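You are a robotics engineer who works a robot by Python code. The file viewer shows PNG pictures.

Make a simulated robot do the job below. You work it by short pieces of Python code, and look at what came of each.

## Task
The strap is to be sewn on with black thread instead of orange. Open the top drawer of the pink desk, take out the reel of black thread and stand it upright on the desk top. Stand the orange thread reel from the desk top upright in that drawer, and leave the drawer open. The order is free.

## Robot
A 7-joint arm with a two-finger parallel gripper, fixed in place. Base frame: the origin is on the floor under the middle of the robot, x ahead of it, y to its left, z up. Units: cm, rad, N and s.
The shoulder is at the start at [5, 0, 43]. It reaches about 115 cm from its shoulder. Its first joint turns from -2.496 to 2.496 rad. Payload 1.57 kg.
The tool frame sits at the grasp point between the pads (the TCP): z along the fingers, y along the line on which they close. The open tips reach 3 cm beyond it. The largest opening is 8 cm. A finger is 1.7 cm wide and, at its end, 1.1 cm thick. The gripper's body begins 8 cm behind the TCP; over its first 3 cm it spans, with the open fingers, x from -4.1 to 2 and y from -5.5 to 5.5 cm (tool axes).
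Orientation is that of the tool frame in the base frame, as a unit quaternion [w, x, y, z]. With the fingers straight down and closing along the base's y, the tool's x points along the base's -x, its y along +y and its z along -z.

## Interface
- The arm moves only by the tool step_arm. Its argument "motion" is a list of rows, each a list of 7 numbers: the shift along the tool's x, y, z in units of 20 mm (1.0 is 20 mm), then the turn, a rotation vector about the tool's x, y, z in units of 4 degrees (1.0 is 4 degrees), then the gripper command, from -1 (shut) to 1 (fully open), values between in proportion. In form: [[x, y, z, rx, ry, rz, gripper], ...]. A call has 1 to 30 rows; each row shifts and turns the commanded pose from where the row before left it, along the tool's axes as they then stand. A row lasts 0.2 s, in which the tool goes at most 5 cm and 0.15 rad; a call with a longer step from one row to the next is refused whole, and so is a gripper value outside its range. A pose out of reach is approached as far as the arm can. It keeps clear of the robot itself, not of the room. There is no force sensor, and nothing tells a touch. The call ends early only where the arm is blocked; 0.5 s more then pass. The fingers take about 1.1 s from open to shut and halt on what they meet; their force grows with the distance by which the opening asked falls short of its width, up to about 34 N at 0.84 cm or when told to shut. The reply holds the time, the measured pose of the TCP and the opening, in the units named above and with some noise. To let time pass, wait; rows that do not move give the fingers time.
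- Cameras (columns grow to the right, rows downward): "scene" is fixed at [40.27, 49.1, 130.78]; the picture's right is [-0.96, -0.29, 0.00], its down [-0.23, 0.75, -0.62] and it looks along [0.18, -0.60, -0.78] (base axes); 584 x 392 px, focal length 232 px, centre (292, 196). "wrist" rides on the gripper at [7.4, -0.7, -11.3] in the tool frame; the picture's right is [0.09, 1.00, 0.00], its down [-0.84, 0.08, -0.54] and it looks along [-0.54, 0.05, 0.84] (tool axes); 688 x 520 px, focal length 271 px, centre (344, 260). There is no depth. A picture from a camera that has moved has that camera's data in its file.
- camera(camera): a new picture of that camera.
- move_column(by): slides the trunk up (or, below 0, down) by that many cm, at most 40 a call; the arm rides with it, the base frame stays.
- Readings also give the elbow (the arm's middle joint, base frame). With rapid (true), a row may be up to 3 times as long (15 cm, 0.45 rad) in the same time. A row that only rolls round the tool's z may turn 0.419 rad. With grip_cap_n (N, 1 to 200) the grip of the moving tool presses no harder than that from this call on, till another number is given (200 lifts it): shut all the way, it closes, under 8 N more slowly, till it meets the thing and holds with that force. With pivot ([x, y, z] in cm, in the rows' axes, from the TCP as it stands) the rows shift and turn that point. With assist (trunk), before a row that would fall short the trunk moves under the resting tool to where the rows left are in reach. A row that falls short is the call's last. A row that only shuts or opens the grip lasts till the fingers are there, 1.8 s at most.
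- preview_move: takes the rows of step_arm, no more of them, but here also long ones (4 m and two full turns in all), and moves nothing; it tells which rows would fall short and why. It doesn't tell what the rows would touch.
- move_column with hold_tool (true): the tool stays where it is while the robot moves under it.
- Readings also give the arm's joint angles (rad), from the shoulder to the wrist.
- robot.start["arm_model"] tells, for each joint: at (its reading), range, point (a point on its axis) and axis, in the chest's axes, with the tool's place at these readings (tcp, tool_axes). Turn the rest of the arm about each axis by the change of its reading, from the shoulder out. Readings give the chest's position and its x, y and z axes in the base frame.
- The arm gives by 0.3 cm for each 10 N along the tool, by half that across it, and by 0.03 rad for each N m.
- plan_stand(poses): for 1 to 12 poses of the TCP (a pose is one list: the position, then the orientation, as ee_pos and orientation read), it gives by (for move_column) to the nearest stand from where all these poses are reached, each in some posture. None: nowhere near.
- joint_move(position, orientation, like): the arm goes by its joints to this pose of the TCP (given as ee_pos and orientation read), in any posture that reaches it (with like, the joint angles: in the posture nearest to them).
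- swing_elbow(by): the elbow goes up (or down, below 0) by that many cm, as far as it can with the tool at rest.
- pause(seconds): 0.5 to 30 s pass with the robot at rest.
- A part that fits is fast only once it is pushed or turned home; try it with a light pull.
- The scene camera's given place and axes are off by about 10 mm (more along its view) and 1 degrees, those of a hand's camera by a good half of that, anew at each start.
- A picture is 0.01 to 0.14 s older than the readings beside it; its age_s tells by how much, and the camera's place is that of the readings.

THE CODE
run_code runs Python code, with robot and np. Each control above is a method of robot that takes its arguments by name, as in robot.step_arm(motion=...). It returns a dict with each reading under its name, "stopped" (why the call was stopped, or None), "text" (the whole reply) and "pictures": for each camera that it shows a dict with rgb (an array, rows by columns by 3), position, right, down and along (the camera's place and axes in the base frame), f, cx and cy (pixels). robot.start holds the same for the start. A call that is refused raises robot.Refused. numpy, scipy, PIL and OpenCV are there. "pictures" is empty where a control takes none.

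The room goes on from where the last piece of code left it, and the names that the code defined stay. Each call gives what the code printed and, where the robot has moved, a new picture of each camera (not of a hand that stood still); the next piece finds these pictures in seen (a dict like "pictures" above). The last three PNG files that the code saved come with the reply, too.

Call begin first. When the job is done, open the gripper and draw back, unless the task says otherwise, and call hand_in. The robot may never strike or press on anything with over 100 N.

Request:
begin()

```text
The code runs in /workdir/runs/start0.
time: 0.0
ee_pos: [53.4, 3.41, 73.6]
orientation: [-0.001, 0.0, 1.0, -0.001]
opening: 8.02
joint angles: [0.042, 0.105, -0.065, 0.251, 0.126, 0.606, 0.028]
elbow: [29.38, 2.72, 100.4]
trunk travel left (down, up): [-15.0, 6.0]
chest position: [0.06, -0.05, 51.46]
chest axes: [[1.0, 0.0, -0.0014], [0.0, 1.0, -0.0011], [0.0014, 0.0011, 1.0]]
at 0 s; pictures: scene, wrist
```

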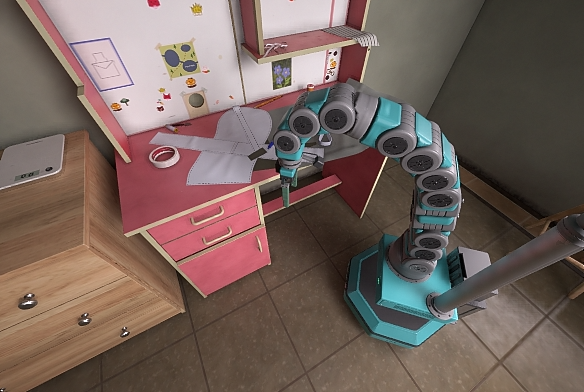

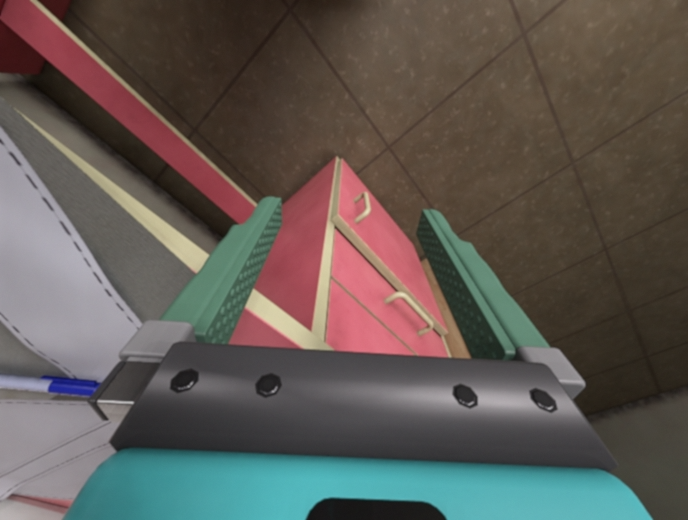

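```python
import json, cv2
from PIL import Image
s=robot.start
for k,v in s.items():
    if k!='pictures': print(k, v)
for c,p in s['pictures'].items():
    print(c,{k:v for k,v in p.items() if k!='rgb'})
im=Image.fromarray(s['pictures']['scene']['rgb'])
im.crop((100,40,420,300)).resize((1280,1040),Image.LANCZOS).save('scene_big.png')
```

```text
stopped None
text time: 0.0
ee_pos: [53.4, 3.41, 73.6]
orientation: [-0.001, 0.0, 1.0, -0.001]
opening: 8.02
joint angles: [0.042, 0.105, -0.065, 0.251, 0.126, 0.606, 0.028]
elbow: [29.38, 2.72, 100.4]
trunk travel left (down, up): [-15.0, 6.0]
chest position: [0.06, -0.05, 51.46]
chest axes: [[1.0, 0.0, -0.0014], [0.0, 1.0, -0.0011], [0.0014, 0.0011, 1.0]]
time 0.0
ee_pos [53.4, 3.41, 73.6]
orientation [-0.001, 0.0, 1.0, -0.001]
opening 8.02
joint angles [0.042, 0.105, -0.065, 0.251, 0.126, 0.606, 0.028]
elbow [29.38, 2.72, 100.4]
trunk travel left (down, up) [-15.0, 6.0]
chest position [0.06, -0.05, 51.46]
chest axes [[1.0, 0.0, -0.0014], [0.0, 1.0, -0.0011], [0.0014, 0.0011, 1.0]]
arm_model {'at': [0.04224, 0.10472, -0.06388, 0.25168, 0.12514, 0.60528, 0.02793], 'range': [[-2.46091, 2.46091], [-0.41888, 0.64577], [-0.62832, 0.62832], [-0.29671, 0.64577], [-2.86234, 2.86234], [-0.68068, 0.68068], [-3.00197, 3.00197]], 'point': [[4.94, -0.05, -8.47], [7.15, -0.17, 14.23], [11.59, 0.09, 27.92], [29.27, 2.59, 49.05], [36.24, 2.78, 50.8], [53.21, 3.26, 43.91], [53.22, 3.27, 37.91]], 'axis': [[0.0014, 0.0011, -1.0], [0.1268, 2.9973, 0.0036], [1.9013, -0.0797, -0.6155], [0.0112, 3.9711, -0.4795], [0.9693, 0.0268, 0.2443], [-0.0837, 2.9988, 0.0036], [0.002, 0.0012, -1.0]], 'slides': [False, False, False, False, False, False, False], 'tcp': [53.25, 3.29, 22.41], 'tool_axes': [[-1.0, 0.0, -0.002], [0.0, 1.0, 0.0012], [0.002, 0.0012, -1.0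]]}
scene {'position': array([ 40.27,  49.1 , 130.78]), 'right': array([-0.9574, -0.2886,  0.    ]), 'down': array([-0.2261,  0.75  , -0.6216]), 'along': array([ 0.1794, -0.5952, -0.7833]), 'f': 232.4, 'cx': 292.0, 'cy': 196.0, 'age_s': 0.096}
wrist {'position': array([45.98,  2.86, 85.14]), 'right': array([-0.0914,  0.9959, -0.003 ]), 'down': array([0.8372, 0.0785, 0.5411]), 'along': array([ 0.5391,  0.0468, -0.8409]), 'f': 270.6, 'cx': 344.0, 'cy': 260.0, 'age_s': 0.028}
at 0 s; pictures: scene_big.png
```

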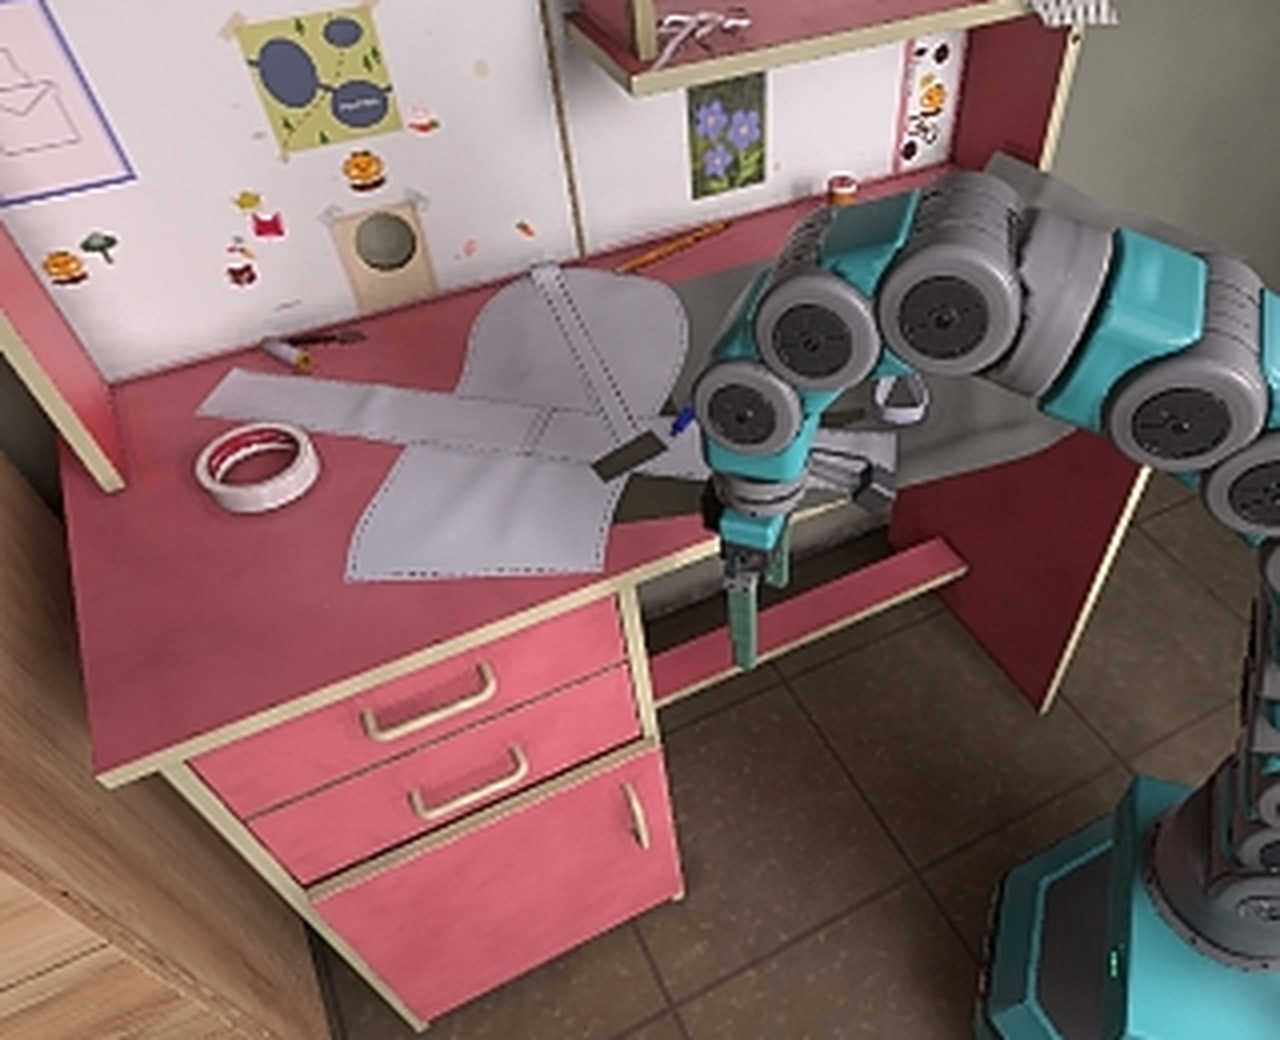

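```python
from scipy.spatial.transform import Rotation as R
np.set_printoptions(precision=2, suppress=True)
def ray(p,u,v):
    d=np.array(p['along'])+np.array(p['right'])*(u-p['cx'])/p['f']+np.array(p['down'])*(v-p['cy'])/p['f']
    return np.array(p['position'],float), d/np.linalg.norm(d)
def atz(p,u,v,z):
    o,d=ray(p,u,v); return o+d*(z-o[2])/d[2]
def proj(p,X):
    d=np.array(X,float)-p['position']
    z=d@p['along']
    return np.array([p['cx']+p['f']*(d@p['right'])/z, p['cy']+p['f']*(d@p['down'])/z])
def tri(obs):
    A=np.zeros((3,3));b=np.zeros(3)
    rs=[ray(*o) for o in obs]
    for o,d in rs:
        M=np.eye(3)-np.outer(d,d);A+=M;b+=M@o
    X=np.linalg.solve(A,b)
    return X,[round(float(np.linalg.norm(np.cross(X-o,d))),2) for o,d in rs]
def crop(p,box,k,name):
    im=Image.fromarray(p['rgb']).crop(box); im.resize((int(im.width*k),int(im.height*k)),Image.BICUBIC).save(name)
S0=s['pictures']['scene'];W0=s['pictures']['wrist']
def sb(u,v): return (100+u/4,40+v/4)
print('pedestal floor corner',tri([(S0,*sb(680,897)),(W0,339,157)]))
print('door top corner',tri([(S0,*sb(657,742)),(W0,336,217)]))
print('handle2 end',tri([(S0,*sb(515,750)),(W0,390,297)]))
print('handle2 end',tri([(S0,*sb(415,797)),(W0,421,333)]))
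print('top edge',tri([(S0,*sb(625,585)),(W0,322,342)]))
for z in (60,65,70):
    print(z,[atz(S0,*sb(*q),z) for q in [(97,778),(720,538),(110,385),(840,205),(960,170)]])
crop(S0,(270,60,350,130),12,'a.png')
```

```text
pedestal floor corner (array([65.62,  2.73,  1.55]), [1.86, 1.86])
door top corner (array([65.6 ,  2.78, 43.92]), [1.35, 1.35])
handle2 end (array([75.78, 12.37, 51.8 ]), [1.72, 1.72])
handle2 end (array([82.95, 19.5 , 51.87]), [1.24, 1.24])
top edge (array([67.19,  2.07, 68.3 ]), [0.98, 0.98])
60 [array([106.8 ,  28.13,  60.  ]), array([ 64.63, -14.26,  60.  ]), array([144.17, -17.17,  60.  ]), array([ 69.41, -85.33,  60.  ]), array([  53.86, -101.56,   60.  ])]
65 [array([102.1 ,  29.61,  65.  ]), array([62.91, -9.78, 65.  ]), array([136.83, -12.49,  65.  ]), array([ 67.35, -75.84,  65.  ]), array([ 52.9 , -90.91,  65.  ])]
70 [array([97.4 , 31.09, 70.  ]), array([61.18, -5.31, 70.  ]), array([129.49,  -7.81,  70.  ]), array([ 65.3 , -66.34,  70.  ]), array([ 51.94, -80.27,  70.  ])]
at 0 s; pictures: a.png
```

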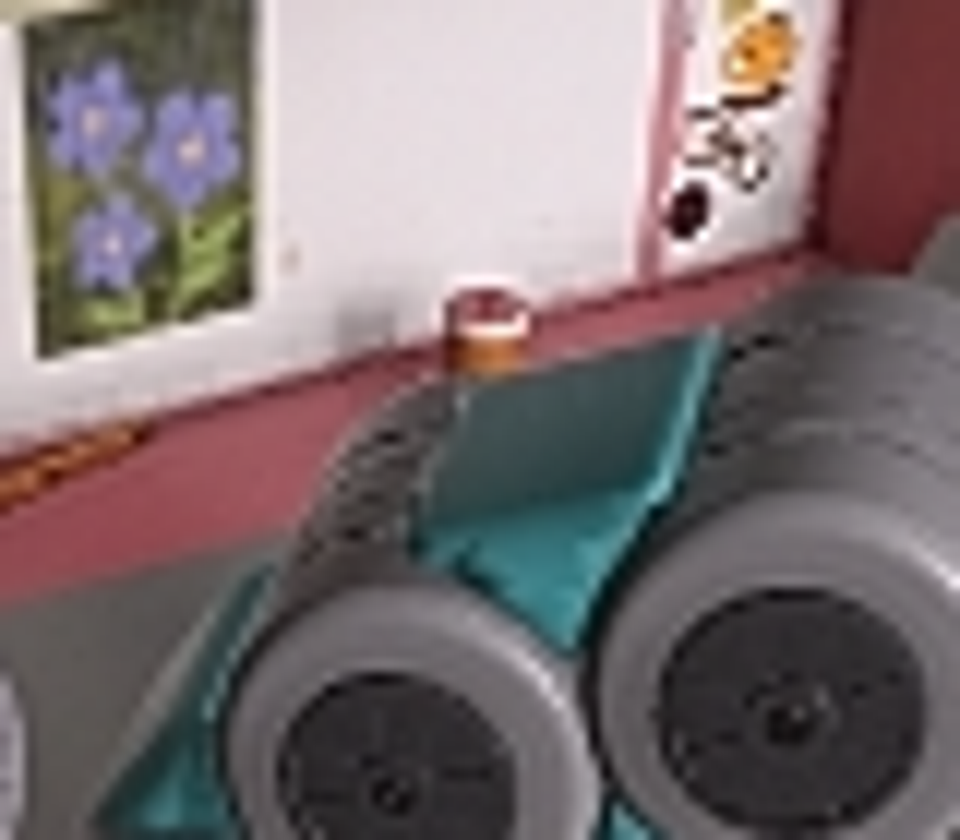

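```python
ST={'r':robot.start,'g':1.0}
def q2R(q): return R.from_quat([q[1],q[2],q[3],q[0]])
def R2q(r):
    q=r.as_quat(); return [float(q[3]),float(q[0]),float(q[1]),float(q[2])]
def cur(): return np.array(ST['r']['ee_pos'],float), q2R(ST['r']['orientation'])
def ori(yaw,pitch=0,roll=0):
    # yaw: heading (deg); pitch: 0 = fingers down, 90 = fingers horizontal along heading; roll about tool z
    return R.from_euler('z',yaw,degrees=True)*R.from_euler('y',-pitch,degrees=True)*R.from_matrix(np.diag([-1.,1,-1]))*R.from_euler('z',roll,degrees=True)
def rows_to(p,r,p0=None,r0=None,step=2.0,astep=0.08,g=None):
    if p0 is None: p0,r0=cur()
    if g is None: g=ST['g']
    p=np.array(p,float)
    rv=(r0.inv()*r).as_rotvec()
    n=int(max(1,np.ceil(np.linalg.norm(p-p0)/step),np.ceil(np.linalg.norm(rv)/astep)))
    rows=[]
    for i in range(n):
        ri=r0*R.from_rotvec(rv*i/n)
        d=ri.inv().apply((p-p0)/n)
        rows.append([*map(float,d/2.0),*map(float,np.degrees(rv/n)/4),float(g)])
    return rows
def show(r):
    print('t',r['time'],'pos',r['ee_pos'],'q',r['orientation'],'open',r['opening'],'J',r['joint angles'],'elbow',r['elbow'],'stopped',r['stopped'])
def run(rows,**kw):
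    for i in range(0,len(rows),30):
        r=robot.step_arm(motion=rows[i:i+30],**kw); ST['r']=r
        if r['stopped']: 
            print(r['text']); break
    show(r); return r
def go(p,r=None,step=2.0,astep=0.08,**kw):
    if r is None: r=cur()[1]
    res=run(rows_to(p,r,step=step,astep=astep),**kw)
    p1,r1=cur(); print('  err',p1-np.array(p),'ang',round(np.degrees((r1.inv()*r).magnitude()),2))
    return res
def prev(p,r,p0=None,r0=None):
    rows=rows_to(p,r,p0,r0,step=10,astep=0.3)
    print(robot.preview_move(motion=rows)['text'])
def grip(g,n=1,**kw):
    ST['g']=g
    return run([[0,0,0,0,0,0,float(g)]]*n,**kw)
def pic(c='wrist'):
    return robot.camera(camera=c)['pictures'][c]
go([53.4,3.4,84],ori(0))
prev([50,0,95],ori(-45,15))
```

```text
t 1.8 pos [53.41, 3.3, 79.52] q [-0.001, 0.0, 1.0, -0.001] open 8.02 J [-0.073, 0.126, 0.002, 0.175, -0.005, 0.689, 0.068] elbow [29.68, 1.59, 101.71] stopped None
  err [ 0.01 -0.1  -4.48] ang 0.16
would fall short: row 1, 2, 3 (row 1: joint 6 at its end (1 is at the shoulder); short by 5.2 cm and 0.262 rad; no clear posture reaches the last pose from here; it does with the tool turned by [0.0, -0.262, 0.052] rad about the base axes; with assist the robot looks for a place from which the rows are in reach)
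at 2 s; pictures: scene, wrist
```

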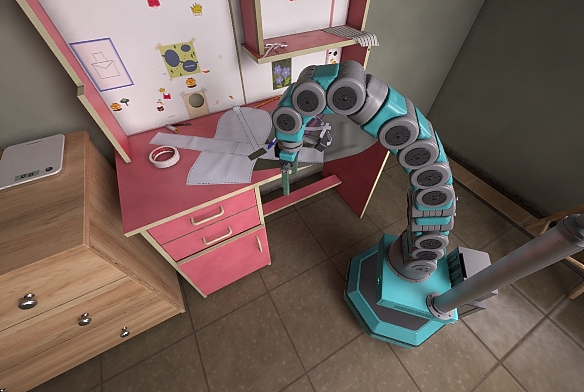

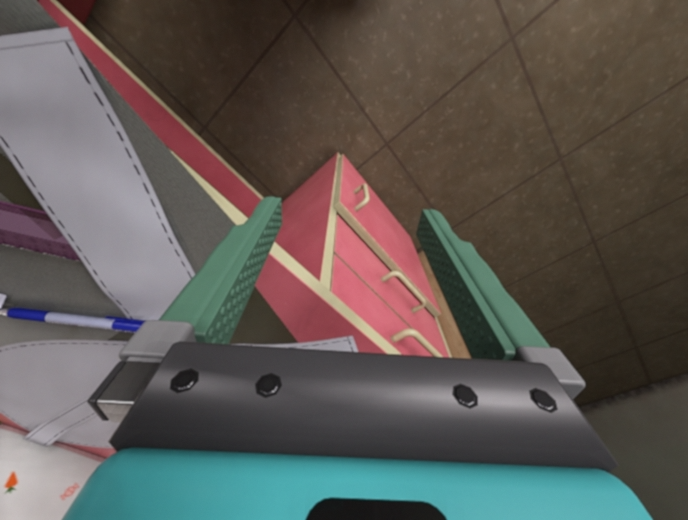

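```python
from scipy.optimize import least_squares
AM=robot.start['arm_model']
AT=np.array(AM['at']);RG=np.array(AM['range']);PT=np.array(AM['point']);AX=np.array(AM['axis'])
CH0=np.array(robot.start['chest position']);CA=np.array(robot.start['chest axes']).T
def fk(q,dz=0,full=False):
    Rm=np.eye(3);t=np.zeros(3);pts=[]
    for i in range(7):
        pts.append(Rm@PT[i]+t)
        Ri=R.from_rotvec(AX[i]*(q[i]-AT[i])).as_matrix()
        ti=PT[i]-Ri@PT[i]
        t=Rm@ti+t;Rm=Rm@Ri
    p=CA@(Rm@np.array(AM['tcp'])+t)+CH0+[0,0,dz]
    r=R.from_matrix(CA@Rm@np.array(AM['tool_axes']).T)
    if full: return p,r,np.array([CA@x+CH0+[0,0,dz] for x in pts])
    return p,r
def dzc(): return ST['r']['chest position'][2]-CH0[2]
print(fk(ST['r']['joint angles'],dzc())[0],R2q(fk(ST['r']['joint angles'])[1]),ST['r']['chest position'])
def ik(p,r,dz=0,q0=None,tries=1,margin=0.02,w=0.3):
    best=None;rng=np.random.default_rng(0)
    for k in range(tries):
        qi=np.array(q0 if q0 is not None else ST['r']['joint angles'],float) if k==0 else rng.uniform(RG[:,0],RG[:,1])*0.7
        qi=np.clip(qi,RG[:,0]+margin+1e-4,RG[:,1]-margin-1e-4)
        def f(q):
            pp,rr=fk(q,dz)
            return np.r_[pp-p,30*(rr.inv()*r).as_rotvec(),w*q[2]]
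        so=least_squares(f,qi,bounds=(RG[:,0]+margin,RG[:,1]-margin),max_nfev=60)
        e=np.linalg.norm(so.fun[:6])
        if best is None or e<best[1]-0.02: best=(so.x,e)
        if e<0.1: break
    return best
for name,p,r in [('look',[50,0,90],ori(-45,30)),('look',[50,0,95],ori(-45,45)),('look2',[55,-25,90],ori(-45,45)),
   ('handle',[77,19,61],ori(-45,90,90)),('handle',[77,19,61],ori(-45,60,90)),('handle',[77,19,61],ori(-45,45,90)),('handle',[77,19,61],ori(-45,30,90)),('handle',[77,19,61],ori(-45,0,90)),
   ('pulled',[60,36,61],ori(-45,90,90)),('pulled',[60,36,61],ori(-45,60,90)),('pulled',[60,36,61],ori(-45,45,90)),('pulled',[60,36,61],ori(-45,30,90)),
   ('reel',[65,-64,72],ori(-45,0)),('reel',[65,-64,72],ori(-45,30)),('reel',[65,-64,72],ori(-45,45)),('reel',[65,-64,72],ori(-45,60)),
   ('indrawer',[72,24,60],ori(-45,0)),('indrawer',[72,24,75],ori(-45,0))]:
    for dz in (-10,0,6):
        q,e=ik(np.array(p,float),r,dz,tries=3)
        print(name,p,dz,q,round(e,2))
```

```text
[55.76  3.85 78.57] [-0.0016892217770196484, -0.0005514947436654452, 0.9999983534307192, -0.00036812930639352207] [0.07, -0.05, 51.51]
look [50, 0, 90] -10 [-0.16  0.01 -0.06  0.18 -0.35  0.66  0.75] 3.87
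look [50, 0, 90] 0 [-0.32  0.01 -0.    0.24 -0.48  0.61  0.91] 0.0
look [50, 0, 90] 6 [-0.32  0.01 -0.    0.31 -0.46  0.54  1.02] 0.0
look [50, 0, 95] -10 [-0.38  0.02 -0.05  0.15 -0.71  0.66  0.71] 2.13
look [50, 0, 95] 0 [-0.43  0.   -0.03  0.26 -0.67  0.58  0.97] 0.0
look [50, 0, 95] 6 [-0.5  -0.   -0.    0.33 -0.75  0.52  1.18] 0.0
look2 [55, -25, 90] -10 [ 0.26  0.07  0.    0.09 -0.37  0.61  0.29] 0.0
look2 [55, -25, 90] 0 [ 0.26  0.04  0.    0.24 -0.37  0.45  0.47] 0.0
look2 [55, -25, 90] 6 [ 0.25  0.05  0.    0.3  -0.41  0.37  0.58] 0.0
handle [77, 19, 61] -10 [-0.38  0.41  0.01  0.07  1.6  -0.39 -0.08] 0.0
handle [77, 19, 61] 0 [-0.37  0.46  0.    0.07  1.53 -0.39  0.1 ] 0.0
handle [77, 19, 61] 6 [-0.52  0.5   0.1   0.05  1.49 -0.37  0.15] 0.37
handle [77, 19, 61] -10 [-0.44  0.36 -0.12 -0.   -0.94  0.58  2.68] 1.48
handle [77, 19, 61] 0 [-0.46  0.41 -0.12 -0.   -0.97  0.56  2.8 ] 0.13
handle [77, 19, 61] 6 [-0.56  0.44 -0.05 -0.   -1.01  0.53  2.86] 0.0
handle [77, 19, 61] -10 [-0.39  0.34 -0.11 -0.02 -0.69  0.62  2.59] 3.0
handle [77, 19, 61] 0 [-0.4   0.39 -0.1  -0.02 -0.71  0.6   2.68] 1.15
handle [77, 19, 61] 6 [-0.41  0.42 -0.1  -0.02 -0.72  0.58  2.74] 0.61
handle [77, 19, 61] -10 [-0.34  0.32 -0.08 -0.03 -0.46  0.66  2.56] 4.88
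handle [77, 19, 61] 0 [-0.34  0.37 -0.08 -0.04 -0.46  0.64  2.62] 2.67
handle [77, 19, 61] 6 [-0.35  0.4  -0.08 -0.04 -0.47  0.62  2.65] 1.9
handle [77, 19, 61] -10 [-0.23  0.28 -0.01  0.02  0.02  0.66  2.62] 9.88
handle [77, 19, 61] 0 [-0.23  0.34 -0.01 -0.    0.02  0.66  2.62] 7.07
handle [77, 19, 61] 6 [-0.23  0.38 -0.01 -0.02  0.01  0.66  2.62] 5.95
pulled [60, 36, 61] -10 [-1.07  0.46 -0.   -0.03 -1.66  0.61  2.81] 0.0
pulled [60, 36, 61] 0 [-0.74  0.41 -0.    0.17  1.55 -0.51  0.36] 0.0
pulled [60, 36, 61] 6 [-0.74  0.46 -0.    0.14  1.55 -0.51  0.37] 0.0
pulled [60, 36, 61] -10 [-1.01  0.35 -0.    0.03 -1.14  0.65  2.89] 0.0
pulled [60, 36, 61] 0 [-1.26  0.39  0.17  0.03 -1.22  0.6   2.98] 0.0
pulled [60, 36, 61] 6 [-1.07  0.5   0.04 -0.11 -1.19  0.66  2.77] 0.0
pulled [60, 36, 61] -10 [-0.9   0.3  -0.03  0.05 -0.84  0.66  2.91] 0.87
pulled [60, 36, 61] 0 [-1.14  0.34  0.14  0.06 -0.97  0.61  2.98] 0.0
pulled [60, 36, 61] 6 [-1.25  0.38  0.21  0.04 -0.98  0.59  2.98] 0.0
pulled [60, 36, 61] -10 [-0.81  0.27 -0.01  0.06 -0.57  0.66  2.92] 2.09
pulled [60, 36, 61] 0 [-0.89  0.31  0.04  0.07 -0.61  0.62  2.98] 0.0
pulled [60, 36, 61] 6 [-1.07  0.34  0.17  0.07 -0.71  0.59  2.98] 0.0
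reel [65, -64, 72] -10 [ 0.84  0.29 -0.01 -0.04  0.02  0.66 -0.03] 22.63
reel [65, -64, 72] 0 [ 0.84  0.33 -0.01 -0.05  0.01  0.66 -0.03] 19.57
reel [65, -64, 72] 6 [ 0.84  0.35 -0.01 -0.05  0.01  0.64 -0.03] 18.16
reel [65, -64, 72] -10 [ 0.85  0.3  -0.01 -0.05  0.03  0.56 -0.02] 13.59
reel [65, -64, 72] 0 [ 0.85  0.34 -0.01 -0.05  0.03  0.54 -0.03] 10.61
reel [65, -64, 72] 6 [ 0.85  0.36 -0.01 -0.05  0.03  0.52 -0.03] 9.28
reel [65, -64, 72] -10 [ 0.85  0.31 -0.01 -0.05  0.04  0.49 -0.03] 9.33
reel [65, -64, 72] 0 [ 0.85  0.35 -0.01 -0.05  0.04  0.47 -0.03] 6.46
reel [65, -64, 72] 6 [ 0.85  0.37 -0.01 -0.05  0.04  0.45 -0.03] 5.21
reel [65, -64, 72] -10 [ 0.85  0.32 -0.01 -0.05  0.05  0.42 -0.03] 5.46
reel [65, -64, 72] 0 [ 0.85  0.36 -0.01 -0.05  0.05  0.39 -0.04] 2.76
reel [65, -64, 72] 6 [ 0.85  0.39 -0.01 -0.05  0.05  0.37 -0.04] 1.68
indrawer [72, 24, 60] -10 [-0.32  0.27 -0.01  0.04  0.02  0.66  1.13] 7.44
indrawer [72, 24, 60] 0 [-0.32  0.33 -0.01  0.02  0.02  0.66  1.13] 4.51
indrawer [72, 24, 60] 6 [-0.32  0.37 -0.01 -0.01  0.01  0.66  1.13] 3.32
indrawer [72, 24, 75] -10 [-0.31  0.2  -0.01  0.06  0.03  0.66  1.13] 13.51
indrawer [72, 24, 75] 0 [-0.31  0.25 -0.01  0.05  0.02  0.66  1.13] 9.26
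indrawer [72, 24, 75] 6 [-0.32  0.28 -0.01  0.04  0.02  0.66  1.13] 7.1
at 2 s; pictures: none, as the robot has not moved
```

```python
def Rz(a): c,s_=np.cos(a),np.sin(a); return np.array([[c,-s_,0],[s_,c,0],[0,0,1]])
def Ry(a): c,s_=np.cos(a),np.sin(a); return np.array([[c,0,s_],[0,1,0],[-s_,0,c]])
def Rx(a): c,s_=np.cos(a),np.sin(a); return np.array([[1,0,0],[0,c,-s_],[0,s_,c]])
LL=np.array([8.75,7.07,7.4,7.0,7.25,7.17,7.2,6.27,7.21,6.0,15.5,0.0])
def chain(q,L=None):
    if L is None: L=LL
    p=PT[0].copy();M=Rz(-q[0]);pts=[p.copy()]
    seq=[(L[0],Ry(q[1])),(L[1],Ry(q[1])),(L[1],Ry(q[1])),(L[2],Rx(q[2])),(L[3],Rx(q[2])),(L[4],Ry(q[3])),(L[5],Ry(q[3])),(L[5],Ry(q[3])),(L[5],Ry(q[3])),(L[6],Rz(q[4])),(L[7],Ry(q[5])),(L[8],Ry(q[5])),(L[8],Ry(q[5])),(L[9],Rz(q[6]+L[11])),(L[10],np.eye(3))]
    for l,Rm in seq:
        p=p+M[:,2]*l;M=M@Rm;pts.append(p.copy())
    return np.array(pts),M
pts,M=chain(AT)
print(pts[[0,3,5,9,10,13,14,15]]);print(PT,AM['tcp']);print(M)
def fk(q,dz=0,full=False):
    pts,M=chain(q)
    pts=pts@CA.T+CH0+[0,0,dz]
    if full: return pts[-1],R.from_matrix(CA@M),pts
    return pts[-1],R.from_matrix(CA@M)
for r_ in (robot.start,ST['r']):
    p,r=fk(r_['joint angles']);print(p,np.round(R2q(r),3),r_['ee_pos'],r_['orientation'])
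```

```text
[[ 4.94 -0.05 -8.47]
 [ 7.15 -0.14 14.23]
 [11.61  0.12 27.91]
 [29.27  2.65 49.01]
 [36.25  2.84 50.76]
 [53.18  3.32 43.82]
 [53.18  3.32 37.82]
 [53.19  3.31 22.32]]
[[ 4.94 -0.05 -8.47]
 [ 7.15 -0.17 14.23]
 [11.59  0.09 27.92]
 [29.27  2.59 49.05]
 [36.24  2.78 50.8 ]
 [53.21  3.26 43.91]
 [53.22  3.27 37.91]] [53.25, 3.29, 22.41]
[[-1. -0.  0.]
 [-0.  1. -0.]
 [-0. -0. -1.]]
[53.29  3.36 73.73] [-0. -0.  1. -0.] [53.4, 3.41, 73.6] [-0.001, 0.0, 1.0, -0.001]
[53.17  3.22 79.42] [-0. -0.  1. -0.] [53.41, 3.3, 79.52] [-0.001, 0.0, 1.0, -0.001]
at 2 s; pictures: none, as the robot has not moved
```

```python
for name,p,r in [('look',[50,0,90],ori(-45,30)),('look',[50,0,95],ori(-45,45)),('look2',[55,-25,90],ori(-45,45)),
   ('handle',[77,19,61],ori(-45,90,90)),('handle',[77,19,61],ori(-45,90,-90)),('handle',[77,19,61],ori(-45,60,90)),('handle',[77,19,61],ori(-45,60,-90)),('handle',[77,19,61],ori(-45,45,90)),
   ('pulled',[60,36,61],ori(-45,90,90)),('pulled',[60,36,61],ori(-45,60,90)),('pulled',[60,36,61],ori(-45,60,-90)),
   ('reel',[65,-64,72],ori(-45,30)),('reel',[65,-64,72],ori(-45,45)),('reel',[65,-64,72],ori(-45,60)),('reel',[65,-64,72],ori(-45,75)),
   ('indrawer',[72,24,60],ori(-45,0)),('indrawer',[72,24,75],ori(-45,0)),('indrawer',[72,24,60],ori(20,20)),('indrawer',[72,24,75],ori(20,20))]:
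    for dz in (-10,0,6):
        q,e=ik(np.array(p,float),r,dz,tries=3)
        print(name,p,dz,q,round(e,2))
```

```text
look [50, 0, 90] -10 [-0.03  0.05 -0.1   0.14 -0.24  0.66  0.73] 3.95
look [50, 0, 90] 0 [-0.34  0.03 -0.    0.23 -0.49  0.62  0.92] 0.0
look [50, 0, 90] 6 [-0.32  0.01 -0.    0.31 -0.46  0.54  1.02] 0.0
look [50, 0, 95] -10 [-0.23  0.07 -0.09  0.1  -0.57  0.66  0.71] 2.04
look [50, 0, 95] 0 [-0.38  0.01 -0.05  0.25 -0.63  0.58  0.96] 0.0
look [50, 0, 95] 6 [-0.49 -0.01 -0.    0.33 -0.74  0.53  1.16] 0.0
look2 [55, -25, 90] -10 [ 0.26  0.1   0.    0.11 -0.36  0.56  0.35] 0.0
look2 [55, -25, 90] 0 [ 0.28  0.03  0.    0.28 -0.37  0.41  0.51] 0.0
look2 [55, -25, 90] 6 [ 0.28  0.01  0.    0.36 -0.42  0.33  0.61] 0.0
handle [77, 19, 61] -10 [-0.69  0.3  -0.    0.27 -1.61  0.49 -2.72] 0.0
handle [77, 19, 61] 0 [-0.69  0.34 -0.    0.29 -1.63  0.5  -2.51] 0.0
handle [77, 19, 61] 6 [-0.69  0.37 -0.    0.3  -1.64  0.5  -2.41] 0.0
handle [77, 19, 61] -10 [-0.69  0.3  -0.    0.27 -1.61  0.49  0.43] 0.0
handle [77, 19, 61] 0 [-0.69  0.34 -0.    0.29 -1.63  0.5   0.63] 0.0
handle [77, 19, 61] 6 [-0.69  0.37 -0.    0.3  -1.64  0.5   0.73] 0.0
handle [77, 19, 61] -10 [-0.12  0.3  -0.32  0.1  -0.66  0.52  2.98] 0.01
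handle [77, 19, 61] 0 [ 2.44 -0.3  -0.07 -0.23  1.96  0.43 -2.98] 0.17
handle [77, 19, 61] 6 [ 2.44 -0.32 -0.07 -0.25  1.92  0.41 -2.86] 0.0
handle [77, 19, 61] -10 [-0.62  0.29 -0.    0.17 -1.04  0.48 -0.11] 0.0
handle [77, 19, 61] 0 [-0.61  0.3  -0.    0.23 -1.09  0.43  0.15] 0.0
handle [77, 19, 61] 6 [-0.61  0.32 -0.    0.25 -1.13  0.41  0.28] 0.0
handle [77, 19, 61] -10 [-0.45  0.32 -0.07  0.06 -0.69  0.56  2.77] 0.0
handle [77, 19, 61] 0 [-0.05  0.32 -0.32  0.11 -0.42  0.5   2.98] 0.01
handle [77, 19, 61] 6 [ 0.35  0.44 -0.58 -0.05 -0.58  0.61  2.98] 0.0
pulled [60, 36, 61] -10 [-1.08  0.31 -0.    0.26 -1.46  0.61 -2.74] 0.0
pulled [60, 36, 61] 0 [-1.04  0.35 -0.03  0.28 -1.38  0.6  -2.55] 0.0
pulled [60, 36, 61] 6 [-1.08  0.38 -0.    0.28 -1.39  0.6  -2.45] 0.0
pulled [60, 36, 61] -10 [-1.64  0.32  0.38  0.05 -1.48  0.59  2.98] 0.0
pulled [60, 36, 61] 0 [ 2.09 -0.29 -0.04 -0.24  2.08  0.54 -2.81] 0.0
pulled [60, 36, 61] 6 [ 1.95 -0.31 -0.16 -0.25  1.93  0.52 -2.7 ] 0.0
pulled [60, 36, 61] -10 [-1.01  0.28 -0.    0.18 -1.04  0.59  0.1 ] 0.0
pulled [60, 36, 61] 0 [-1.    0.29 -0.    0.24 -1.01  0.54  0.33] 0.0
pulled [60, 36, 61] 6 [-0.99  0.31 -0.    0.26 -1.01  0.51  0.45] 0.0
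reel [65, -64, 72] -10 [ 0.82  0.37  0.   -0.08  0.02  0.54 -0.03] 9.02
reel [65, -64, 72] 0 [ 0.82  0.41  0.   -0.08  0.02  0.54 -0.03] 5.2
reel [65, -64, 72] 6 [ 0.82  0.43  0.   -0.09  0.02  0.53 -0.03] 3.25
reel [65, -64, 72] -10 [ 0.83  0.38  0.   -0.08  0.03  0.48 -0.03] 3.96
reel [65, -64, 72] 0 [ 0.83  0.41  0.   -0.08  0.03  0.48 -0.03] 0.17
reel [65, -64, 72] 6 [ 0.83  0.35  0.    0.08  0.04  0.33 -0.05] 0.0
reel [65, -64, 72] -10 [ 0.83  0.32  0.    0.04  0.05  0.32 -0.05] 0.0
reel [65, -64, 72] 0 [ 0.83  0.28  0.    0.18  0.08  0.17 -0.09] 0.0
reel [65, -64, 72] 6 [ 0.83  0.28  0.    0.23  0.12  0.11 -0.14] 0.0
reel [65, -64, 72] -10 [ 0.81  0.25  0.02  0.21  0.14  0.09 -0.17] 0.0
reel [65, -64, 72] 0 [ 0.83  0.25  0.    0.28 -0.74 -0.02  0.72] 0.0
reel [65, -64, 72] 6 [ 0.83  0.27  0.    0.31 -0.21 -0.07  0.2 ] 0.0
indrawer [72, 24, 60] -10 [-0.34  0.32 -0.    0.02  0.    0.66  1.13] 5.0
indrawer [72, 24, 60] 0 [-0.34  0.37 -0.    0.    0.    0.66  1.13] 1.16
indrawer [72, 24, 60] 6 [-0.35  0.38 -0.    0.04  0.    0.62  1.13] 0.0
indrawer [72, 24, 75] -10 [-0.34  0.26 -0.    0.02  0.    0.66  1.13] 11.9
indrawer [72, 24, 75] 0 [-0.34  0.3  -0.    0.02  0.    0.66  1.13] 7.16
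indrawer [72, 24, 75] 6 [-0.34  0.32 -0.    0.02  0.    0.66  1.13] 4.58
indrawer [72, 24, 60] -10 [-0.34  0.26 -0.    0.11  0.    0.52 -0.  ] 0.0
indrawer [72, 24, 60] 0 [-0.34  0.24 -0.    0.22  0.    0.39 -0.01] 0.0
indrawer [72, 24, 60] 6 [-0.34  0.25 -0.    0.26  0.    0.33 -0.01] 0.0
indrawer [72, 24, 75] -10 [-0.34  0.29  0.   -0.04  0.    0.66 -0.  ] 4.25
indrawer [72, 24, 75] 0 [-0.34  0.3  -0.    0.01  0.    0.62 -0.  ] 0.0
indrawer [72, 24, 75] 6 [-0.34  0.25 -0.    0.13  0.    0.51 -0.  ] 0.0
at 2 s; pictures: none, as the robot has not moved
```

```python
r=robot.move_column(by=5.5);ST['r']=r;show(r)
go([50,-2,92],ori(-45,32),step=3,astep=0.1)
W1=pic();S1=pic('scene')
```

```text
t 3.0 pos [53.35, 3.36, 84.99] q [-0.001, 0.0, 1.0, -0.001] open 8.02 J [-0.089, 0.126, 0.01, 0.175, -0.023, 0.689, 0.072] elbow [29.93, 1.73, 107.05] stopped None
t 5.5 pos [50.01, -2.18, 91.96] q [0.254, 0.368, 0.888, -0.102] open 8.02 J [0.103, -0.003, -0.169, 0.284, -0.024, 0.529, 0.749] elbow [16.49, 8.36, 109.6] stopped None
  err [ 0.01 -0.18 -0.04] ang 0.4
at 5 s; pictures: scene, wrist
```

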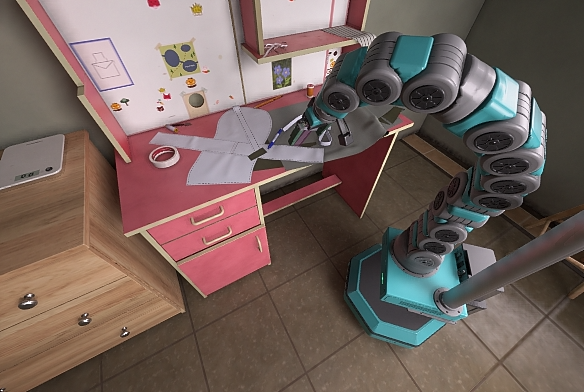

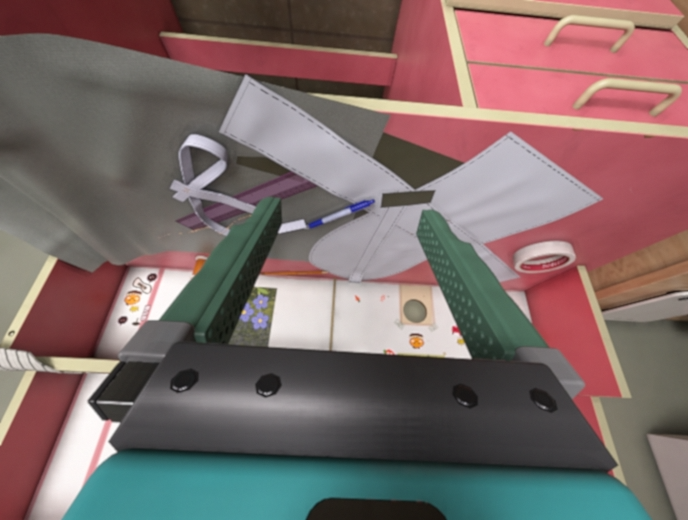

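```python
crop(W1,(428,0,688,160),5,'a.png')
crop(S1,(130,170,290,270),8,'b.png')
crop(S1,(240,20,400,140),8,'c.png')
```

```text
at 5 s; pictures: a.png, b.png, c.png
```

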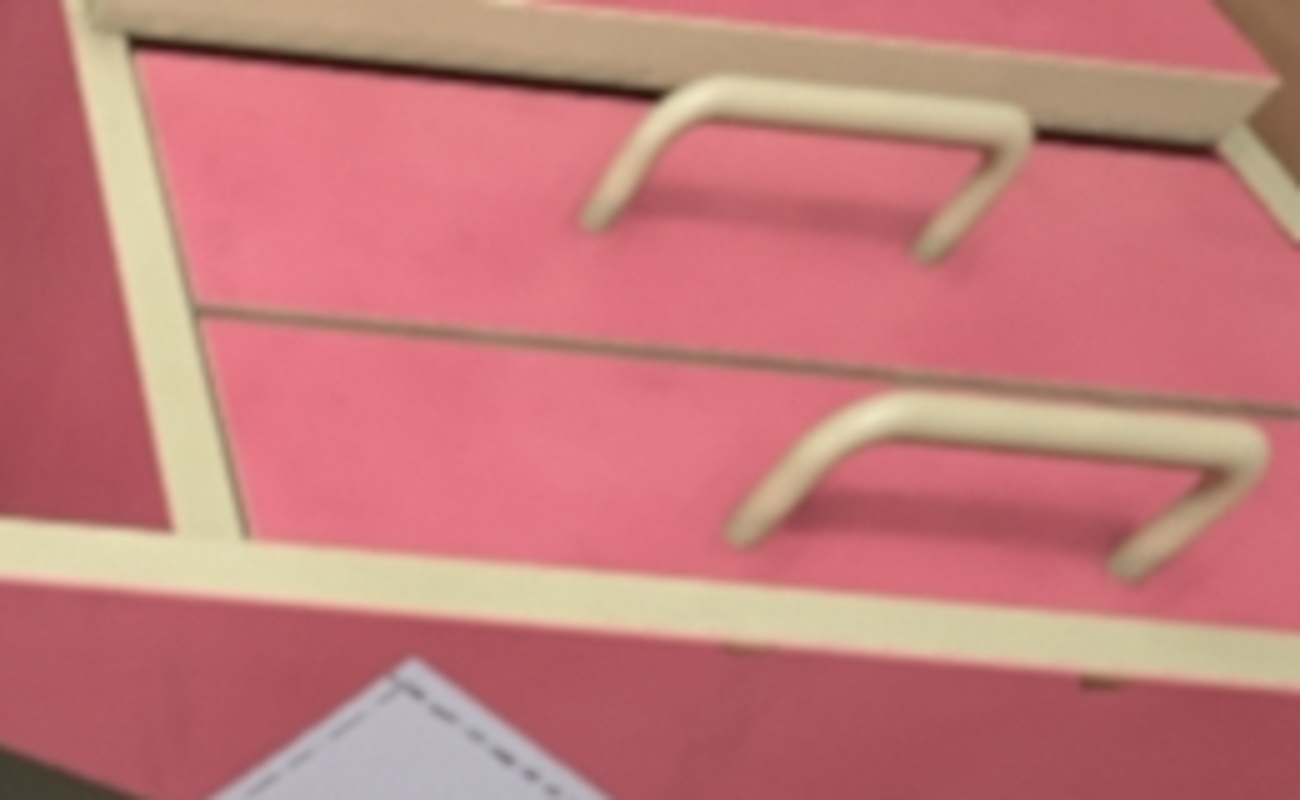

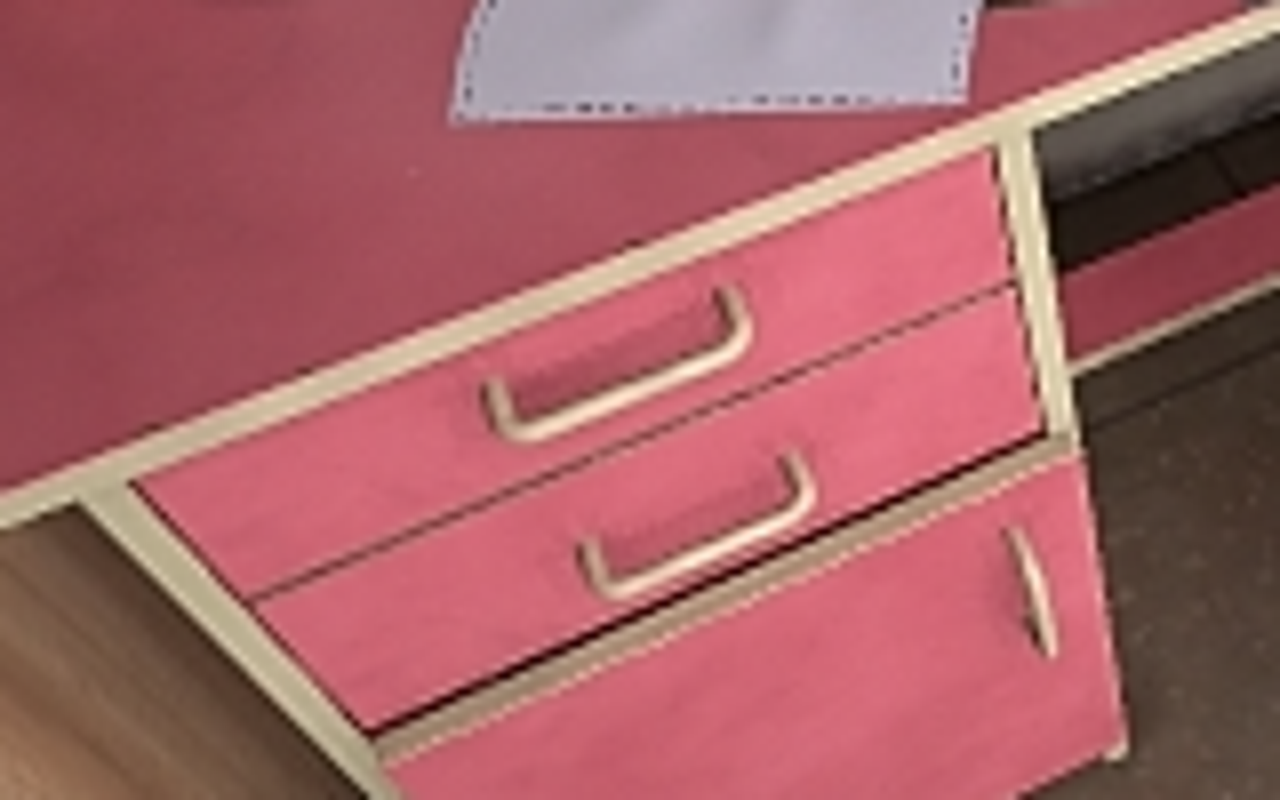

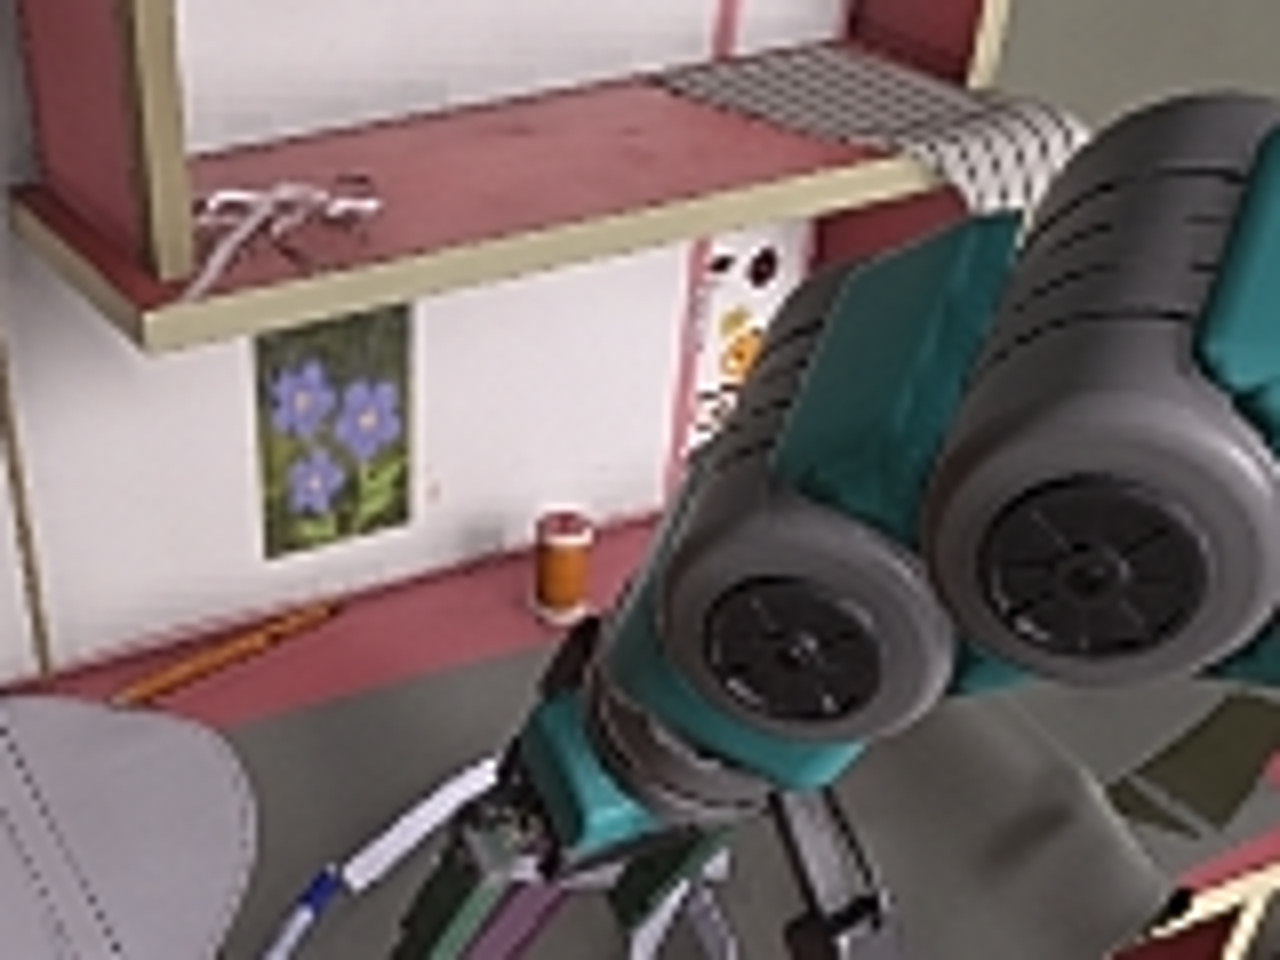

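```python
wa=lambda u,v:(428+u/5,v/5)
sbb=lambda u,v:(130+u/8,170+v/8)
sc=lambda u,v:(240+u/8,20+v/8)
print('h1 root R',tri([(S1,*sbb(725,293)),(W1,*wa(742,535))]))
print('h1 root L',tri([(S1,*sbb(491,383)),(W1,*wa(1128,570))]))
print('h2 root R',tri([(S1,*sbb(792,457)),(W1,*wa(595,220))]))
print('h2 root L',tri([(S1,*sbb(587,544)),(W1,*wa(928,252))]))
print('cloth corner',tri([(S1,*sbb(966,103)),(W1,*wa(413,657))]))
print('cloth corner2',tri([(S1,*sbb(449,125)),(W1,603,199)]))
print('reel',tri([(S1,*sc(563,570)),(W1,200,265)]))
print('flower',tri([(S1,*sc(316,483)),(W1,261,302)]))
go([45,-25,90],ori(-45,38),step=3,astep=0.1)
W2=pic();S2=pic('scene')
```

```text
h1 root R (array([76.17, 12.18, 65.75]), [1.18, 1.18])
h1 root L (array([82.98, 19.27, 65.99]), [1.27, 1.27])
h2 root R (array([75.82, 12.31, 52.68]), [1.25, 1.25])
h2 root L (array([82.76, 19.4 , 52.71]), [1.33, 1.33])
cloth corner (array([66.92,  5.32, 73.59]), [1.1, 1.1])
cloth corner2 (array([86.55, 12.45, 73.46]), [1.1, 1.1])
reel (array([ 65.59, -68.43,  68.89]), [0.05, 0.05])
flower (array([ 78.31, -55.91,  78.26]), [0.29, 0.29])
t 8.3 pos [45.03, -24.88, 90.08] q [0.302, 0.361, 0.873, -0.126] open 8.02 J [0.379, -0.047, 0.019, 0.38, -0.309, 0.384, 0.436] elbow [11.8, -4.07, 109.83] stopped None
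  err [0.03 0.12 0.08] ang 0.24
at 8 s; pictures: scene, wrist
```

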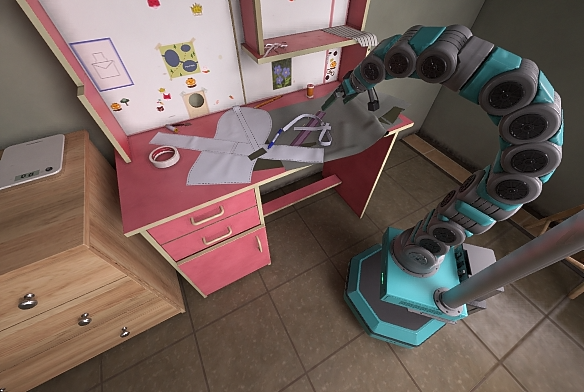

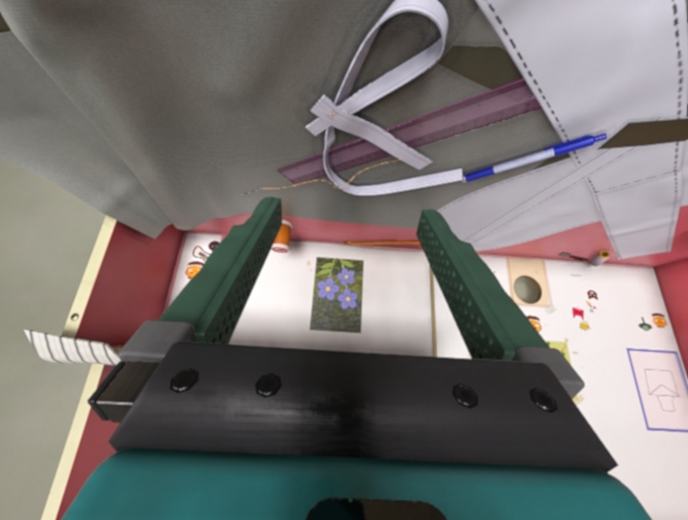

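```python
VIEWS=[]
def snap():
    res=robot.camera(camera='wrist'); p=res['pictures']['wrist']
    if 'ee_pos' in res: ST['r']=res
    p['tp']=np.array(ST['r']['ee_pos']);p['tq']=ST['r']['orientation']
    VIEWS.append(p); return p
VIEWS+= [W1,W2]
for P,o in [([48,-30,88],ori(-62,42)),([55,-15,90],ori(-40,30,35)),([58,5,90],ori(-45,28,0)),([58,15,86],ori(-30,30,-40))]:
    q,e=ik(np.array(P,float),o,dzc()); print(q,e)
    if e<0.2:
        go(P,o,step=3,astep=0.1); robot.pause(seconds=0.5); snap()
ims=[v['rgb'] for v in VIEWS[2:]]
Image.fromarray(np.vstack([np.hstack(ims[:2]),np.hstack(ims[2:4])])).save('a.png')
```

```text
[ 0.35  0.   -0.    0.37 -0.52  0.37  0.83] 2.343793603012572e-12
t 9.6 pos [47.94, -29.87, 87.91] q [0.306, 0.481, 0.801, -0.182] open 8.02 J [0.496, 0.0, -0.087, 0.367, -0.264, 0.36, 0.693] elbow [19.08, -2.63, 107.88] stopped None
  err [-0.06  0.13 -0.09] ang 0.34
[ 0.13  0.04 -0.    0.28 -0.27  0.49  1.15] 1.3720089379212853e-11
t 12.4 pos [55.12, -15.31, 90.19] q [0.259, 0.588, 0.766, -0.014] open 8.02 J [0.353, 0.04, -0.105, 0.269, -0.003, 0.485, 1.033] elbow [22.68, -0.06, 108.46] stopped None
  err [ 0.12 -0.31  0.19] ang 0.32
[-0.36  0.11 -0.    0.2  -0.45  0.6   0.99] 1.6774365199313723e-14
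t 14.8 pos [57.84, 5.19, 89.7] q [0.225, 0.37, 0.896, -0.095] open 8.02 J [0.141, 0.089, -0.227, 0.178, 0.073, 0.595, 0.876] elbow [25.91, 10.77, 106.94] stopped None
  err [-0.16  0.19 -0.3 ] ang 0.36
[-0.52  0.1  -0.    0.25 -0.44  0.52  0.29] 0.0008935248466014498
t 17.8 pos [58.17, 15.14, 86.18] q [0.212, -0.084, 0.962, -0.148] open 8.02 J [-0.072, 0.08, -0.234, 0.229, 0.084, 0.52, 0.126] elbow [23.82, 14.74, 105.62] stopped None
  err [0.17 0.14 0.18] ang 0.05
at 18 s; pictures: scene, wrist, a.png
```

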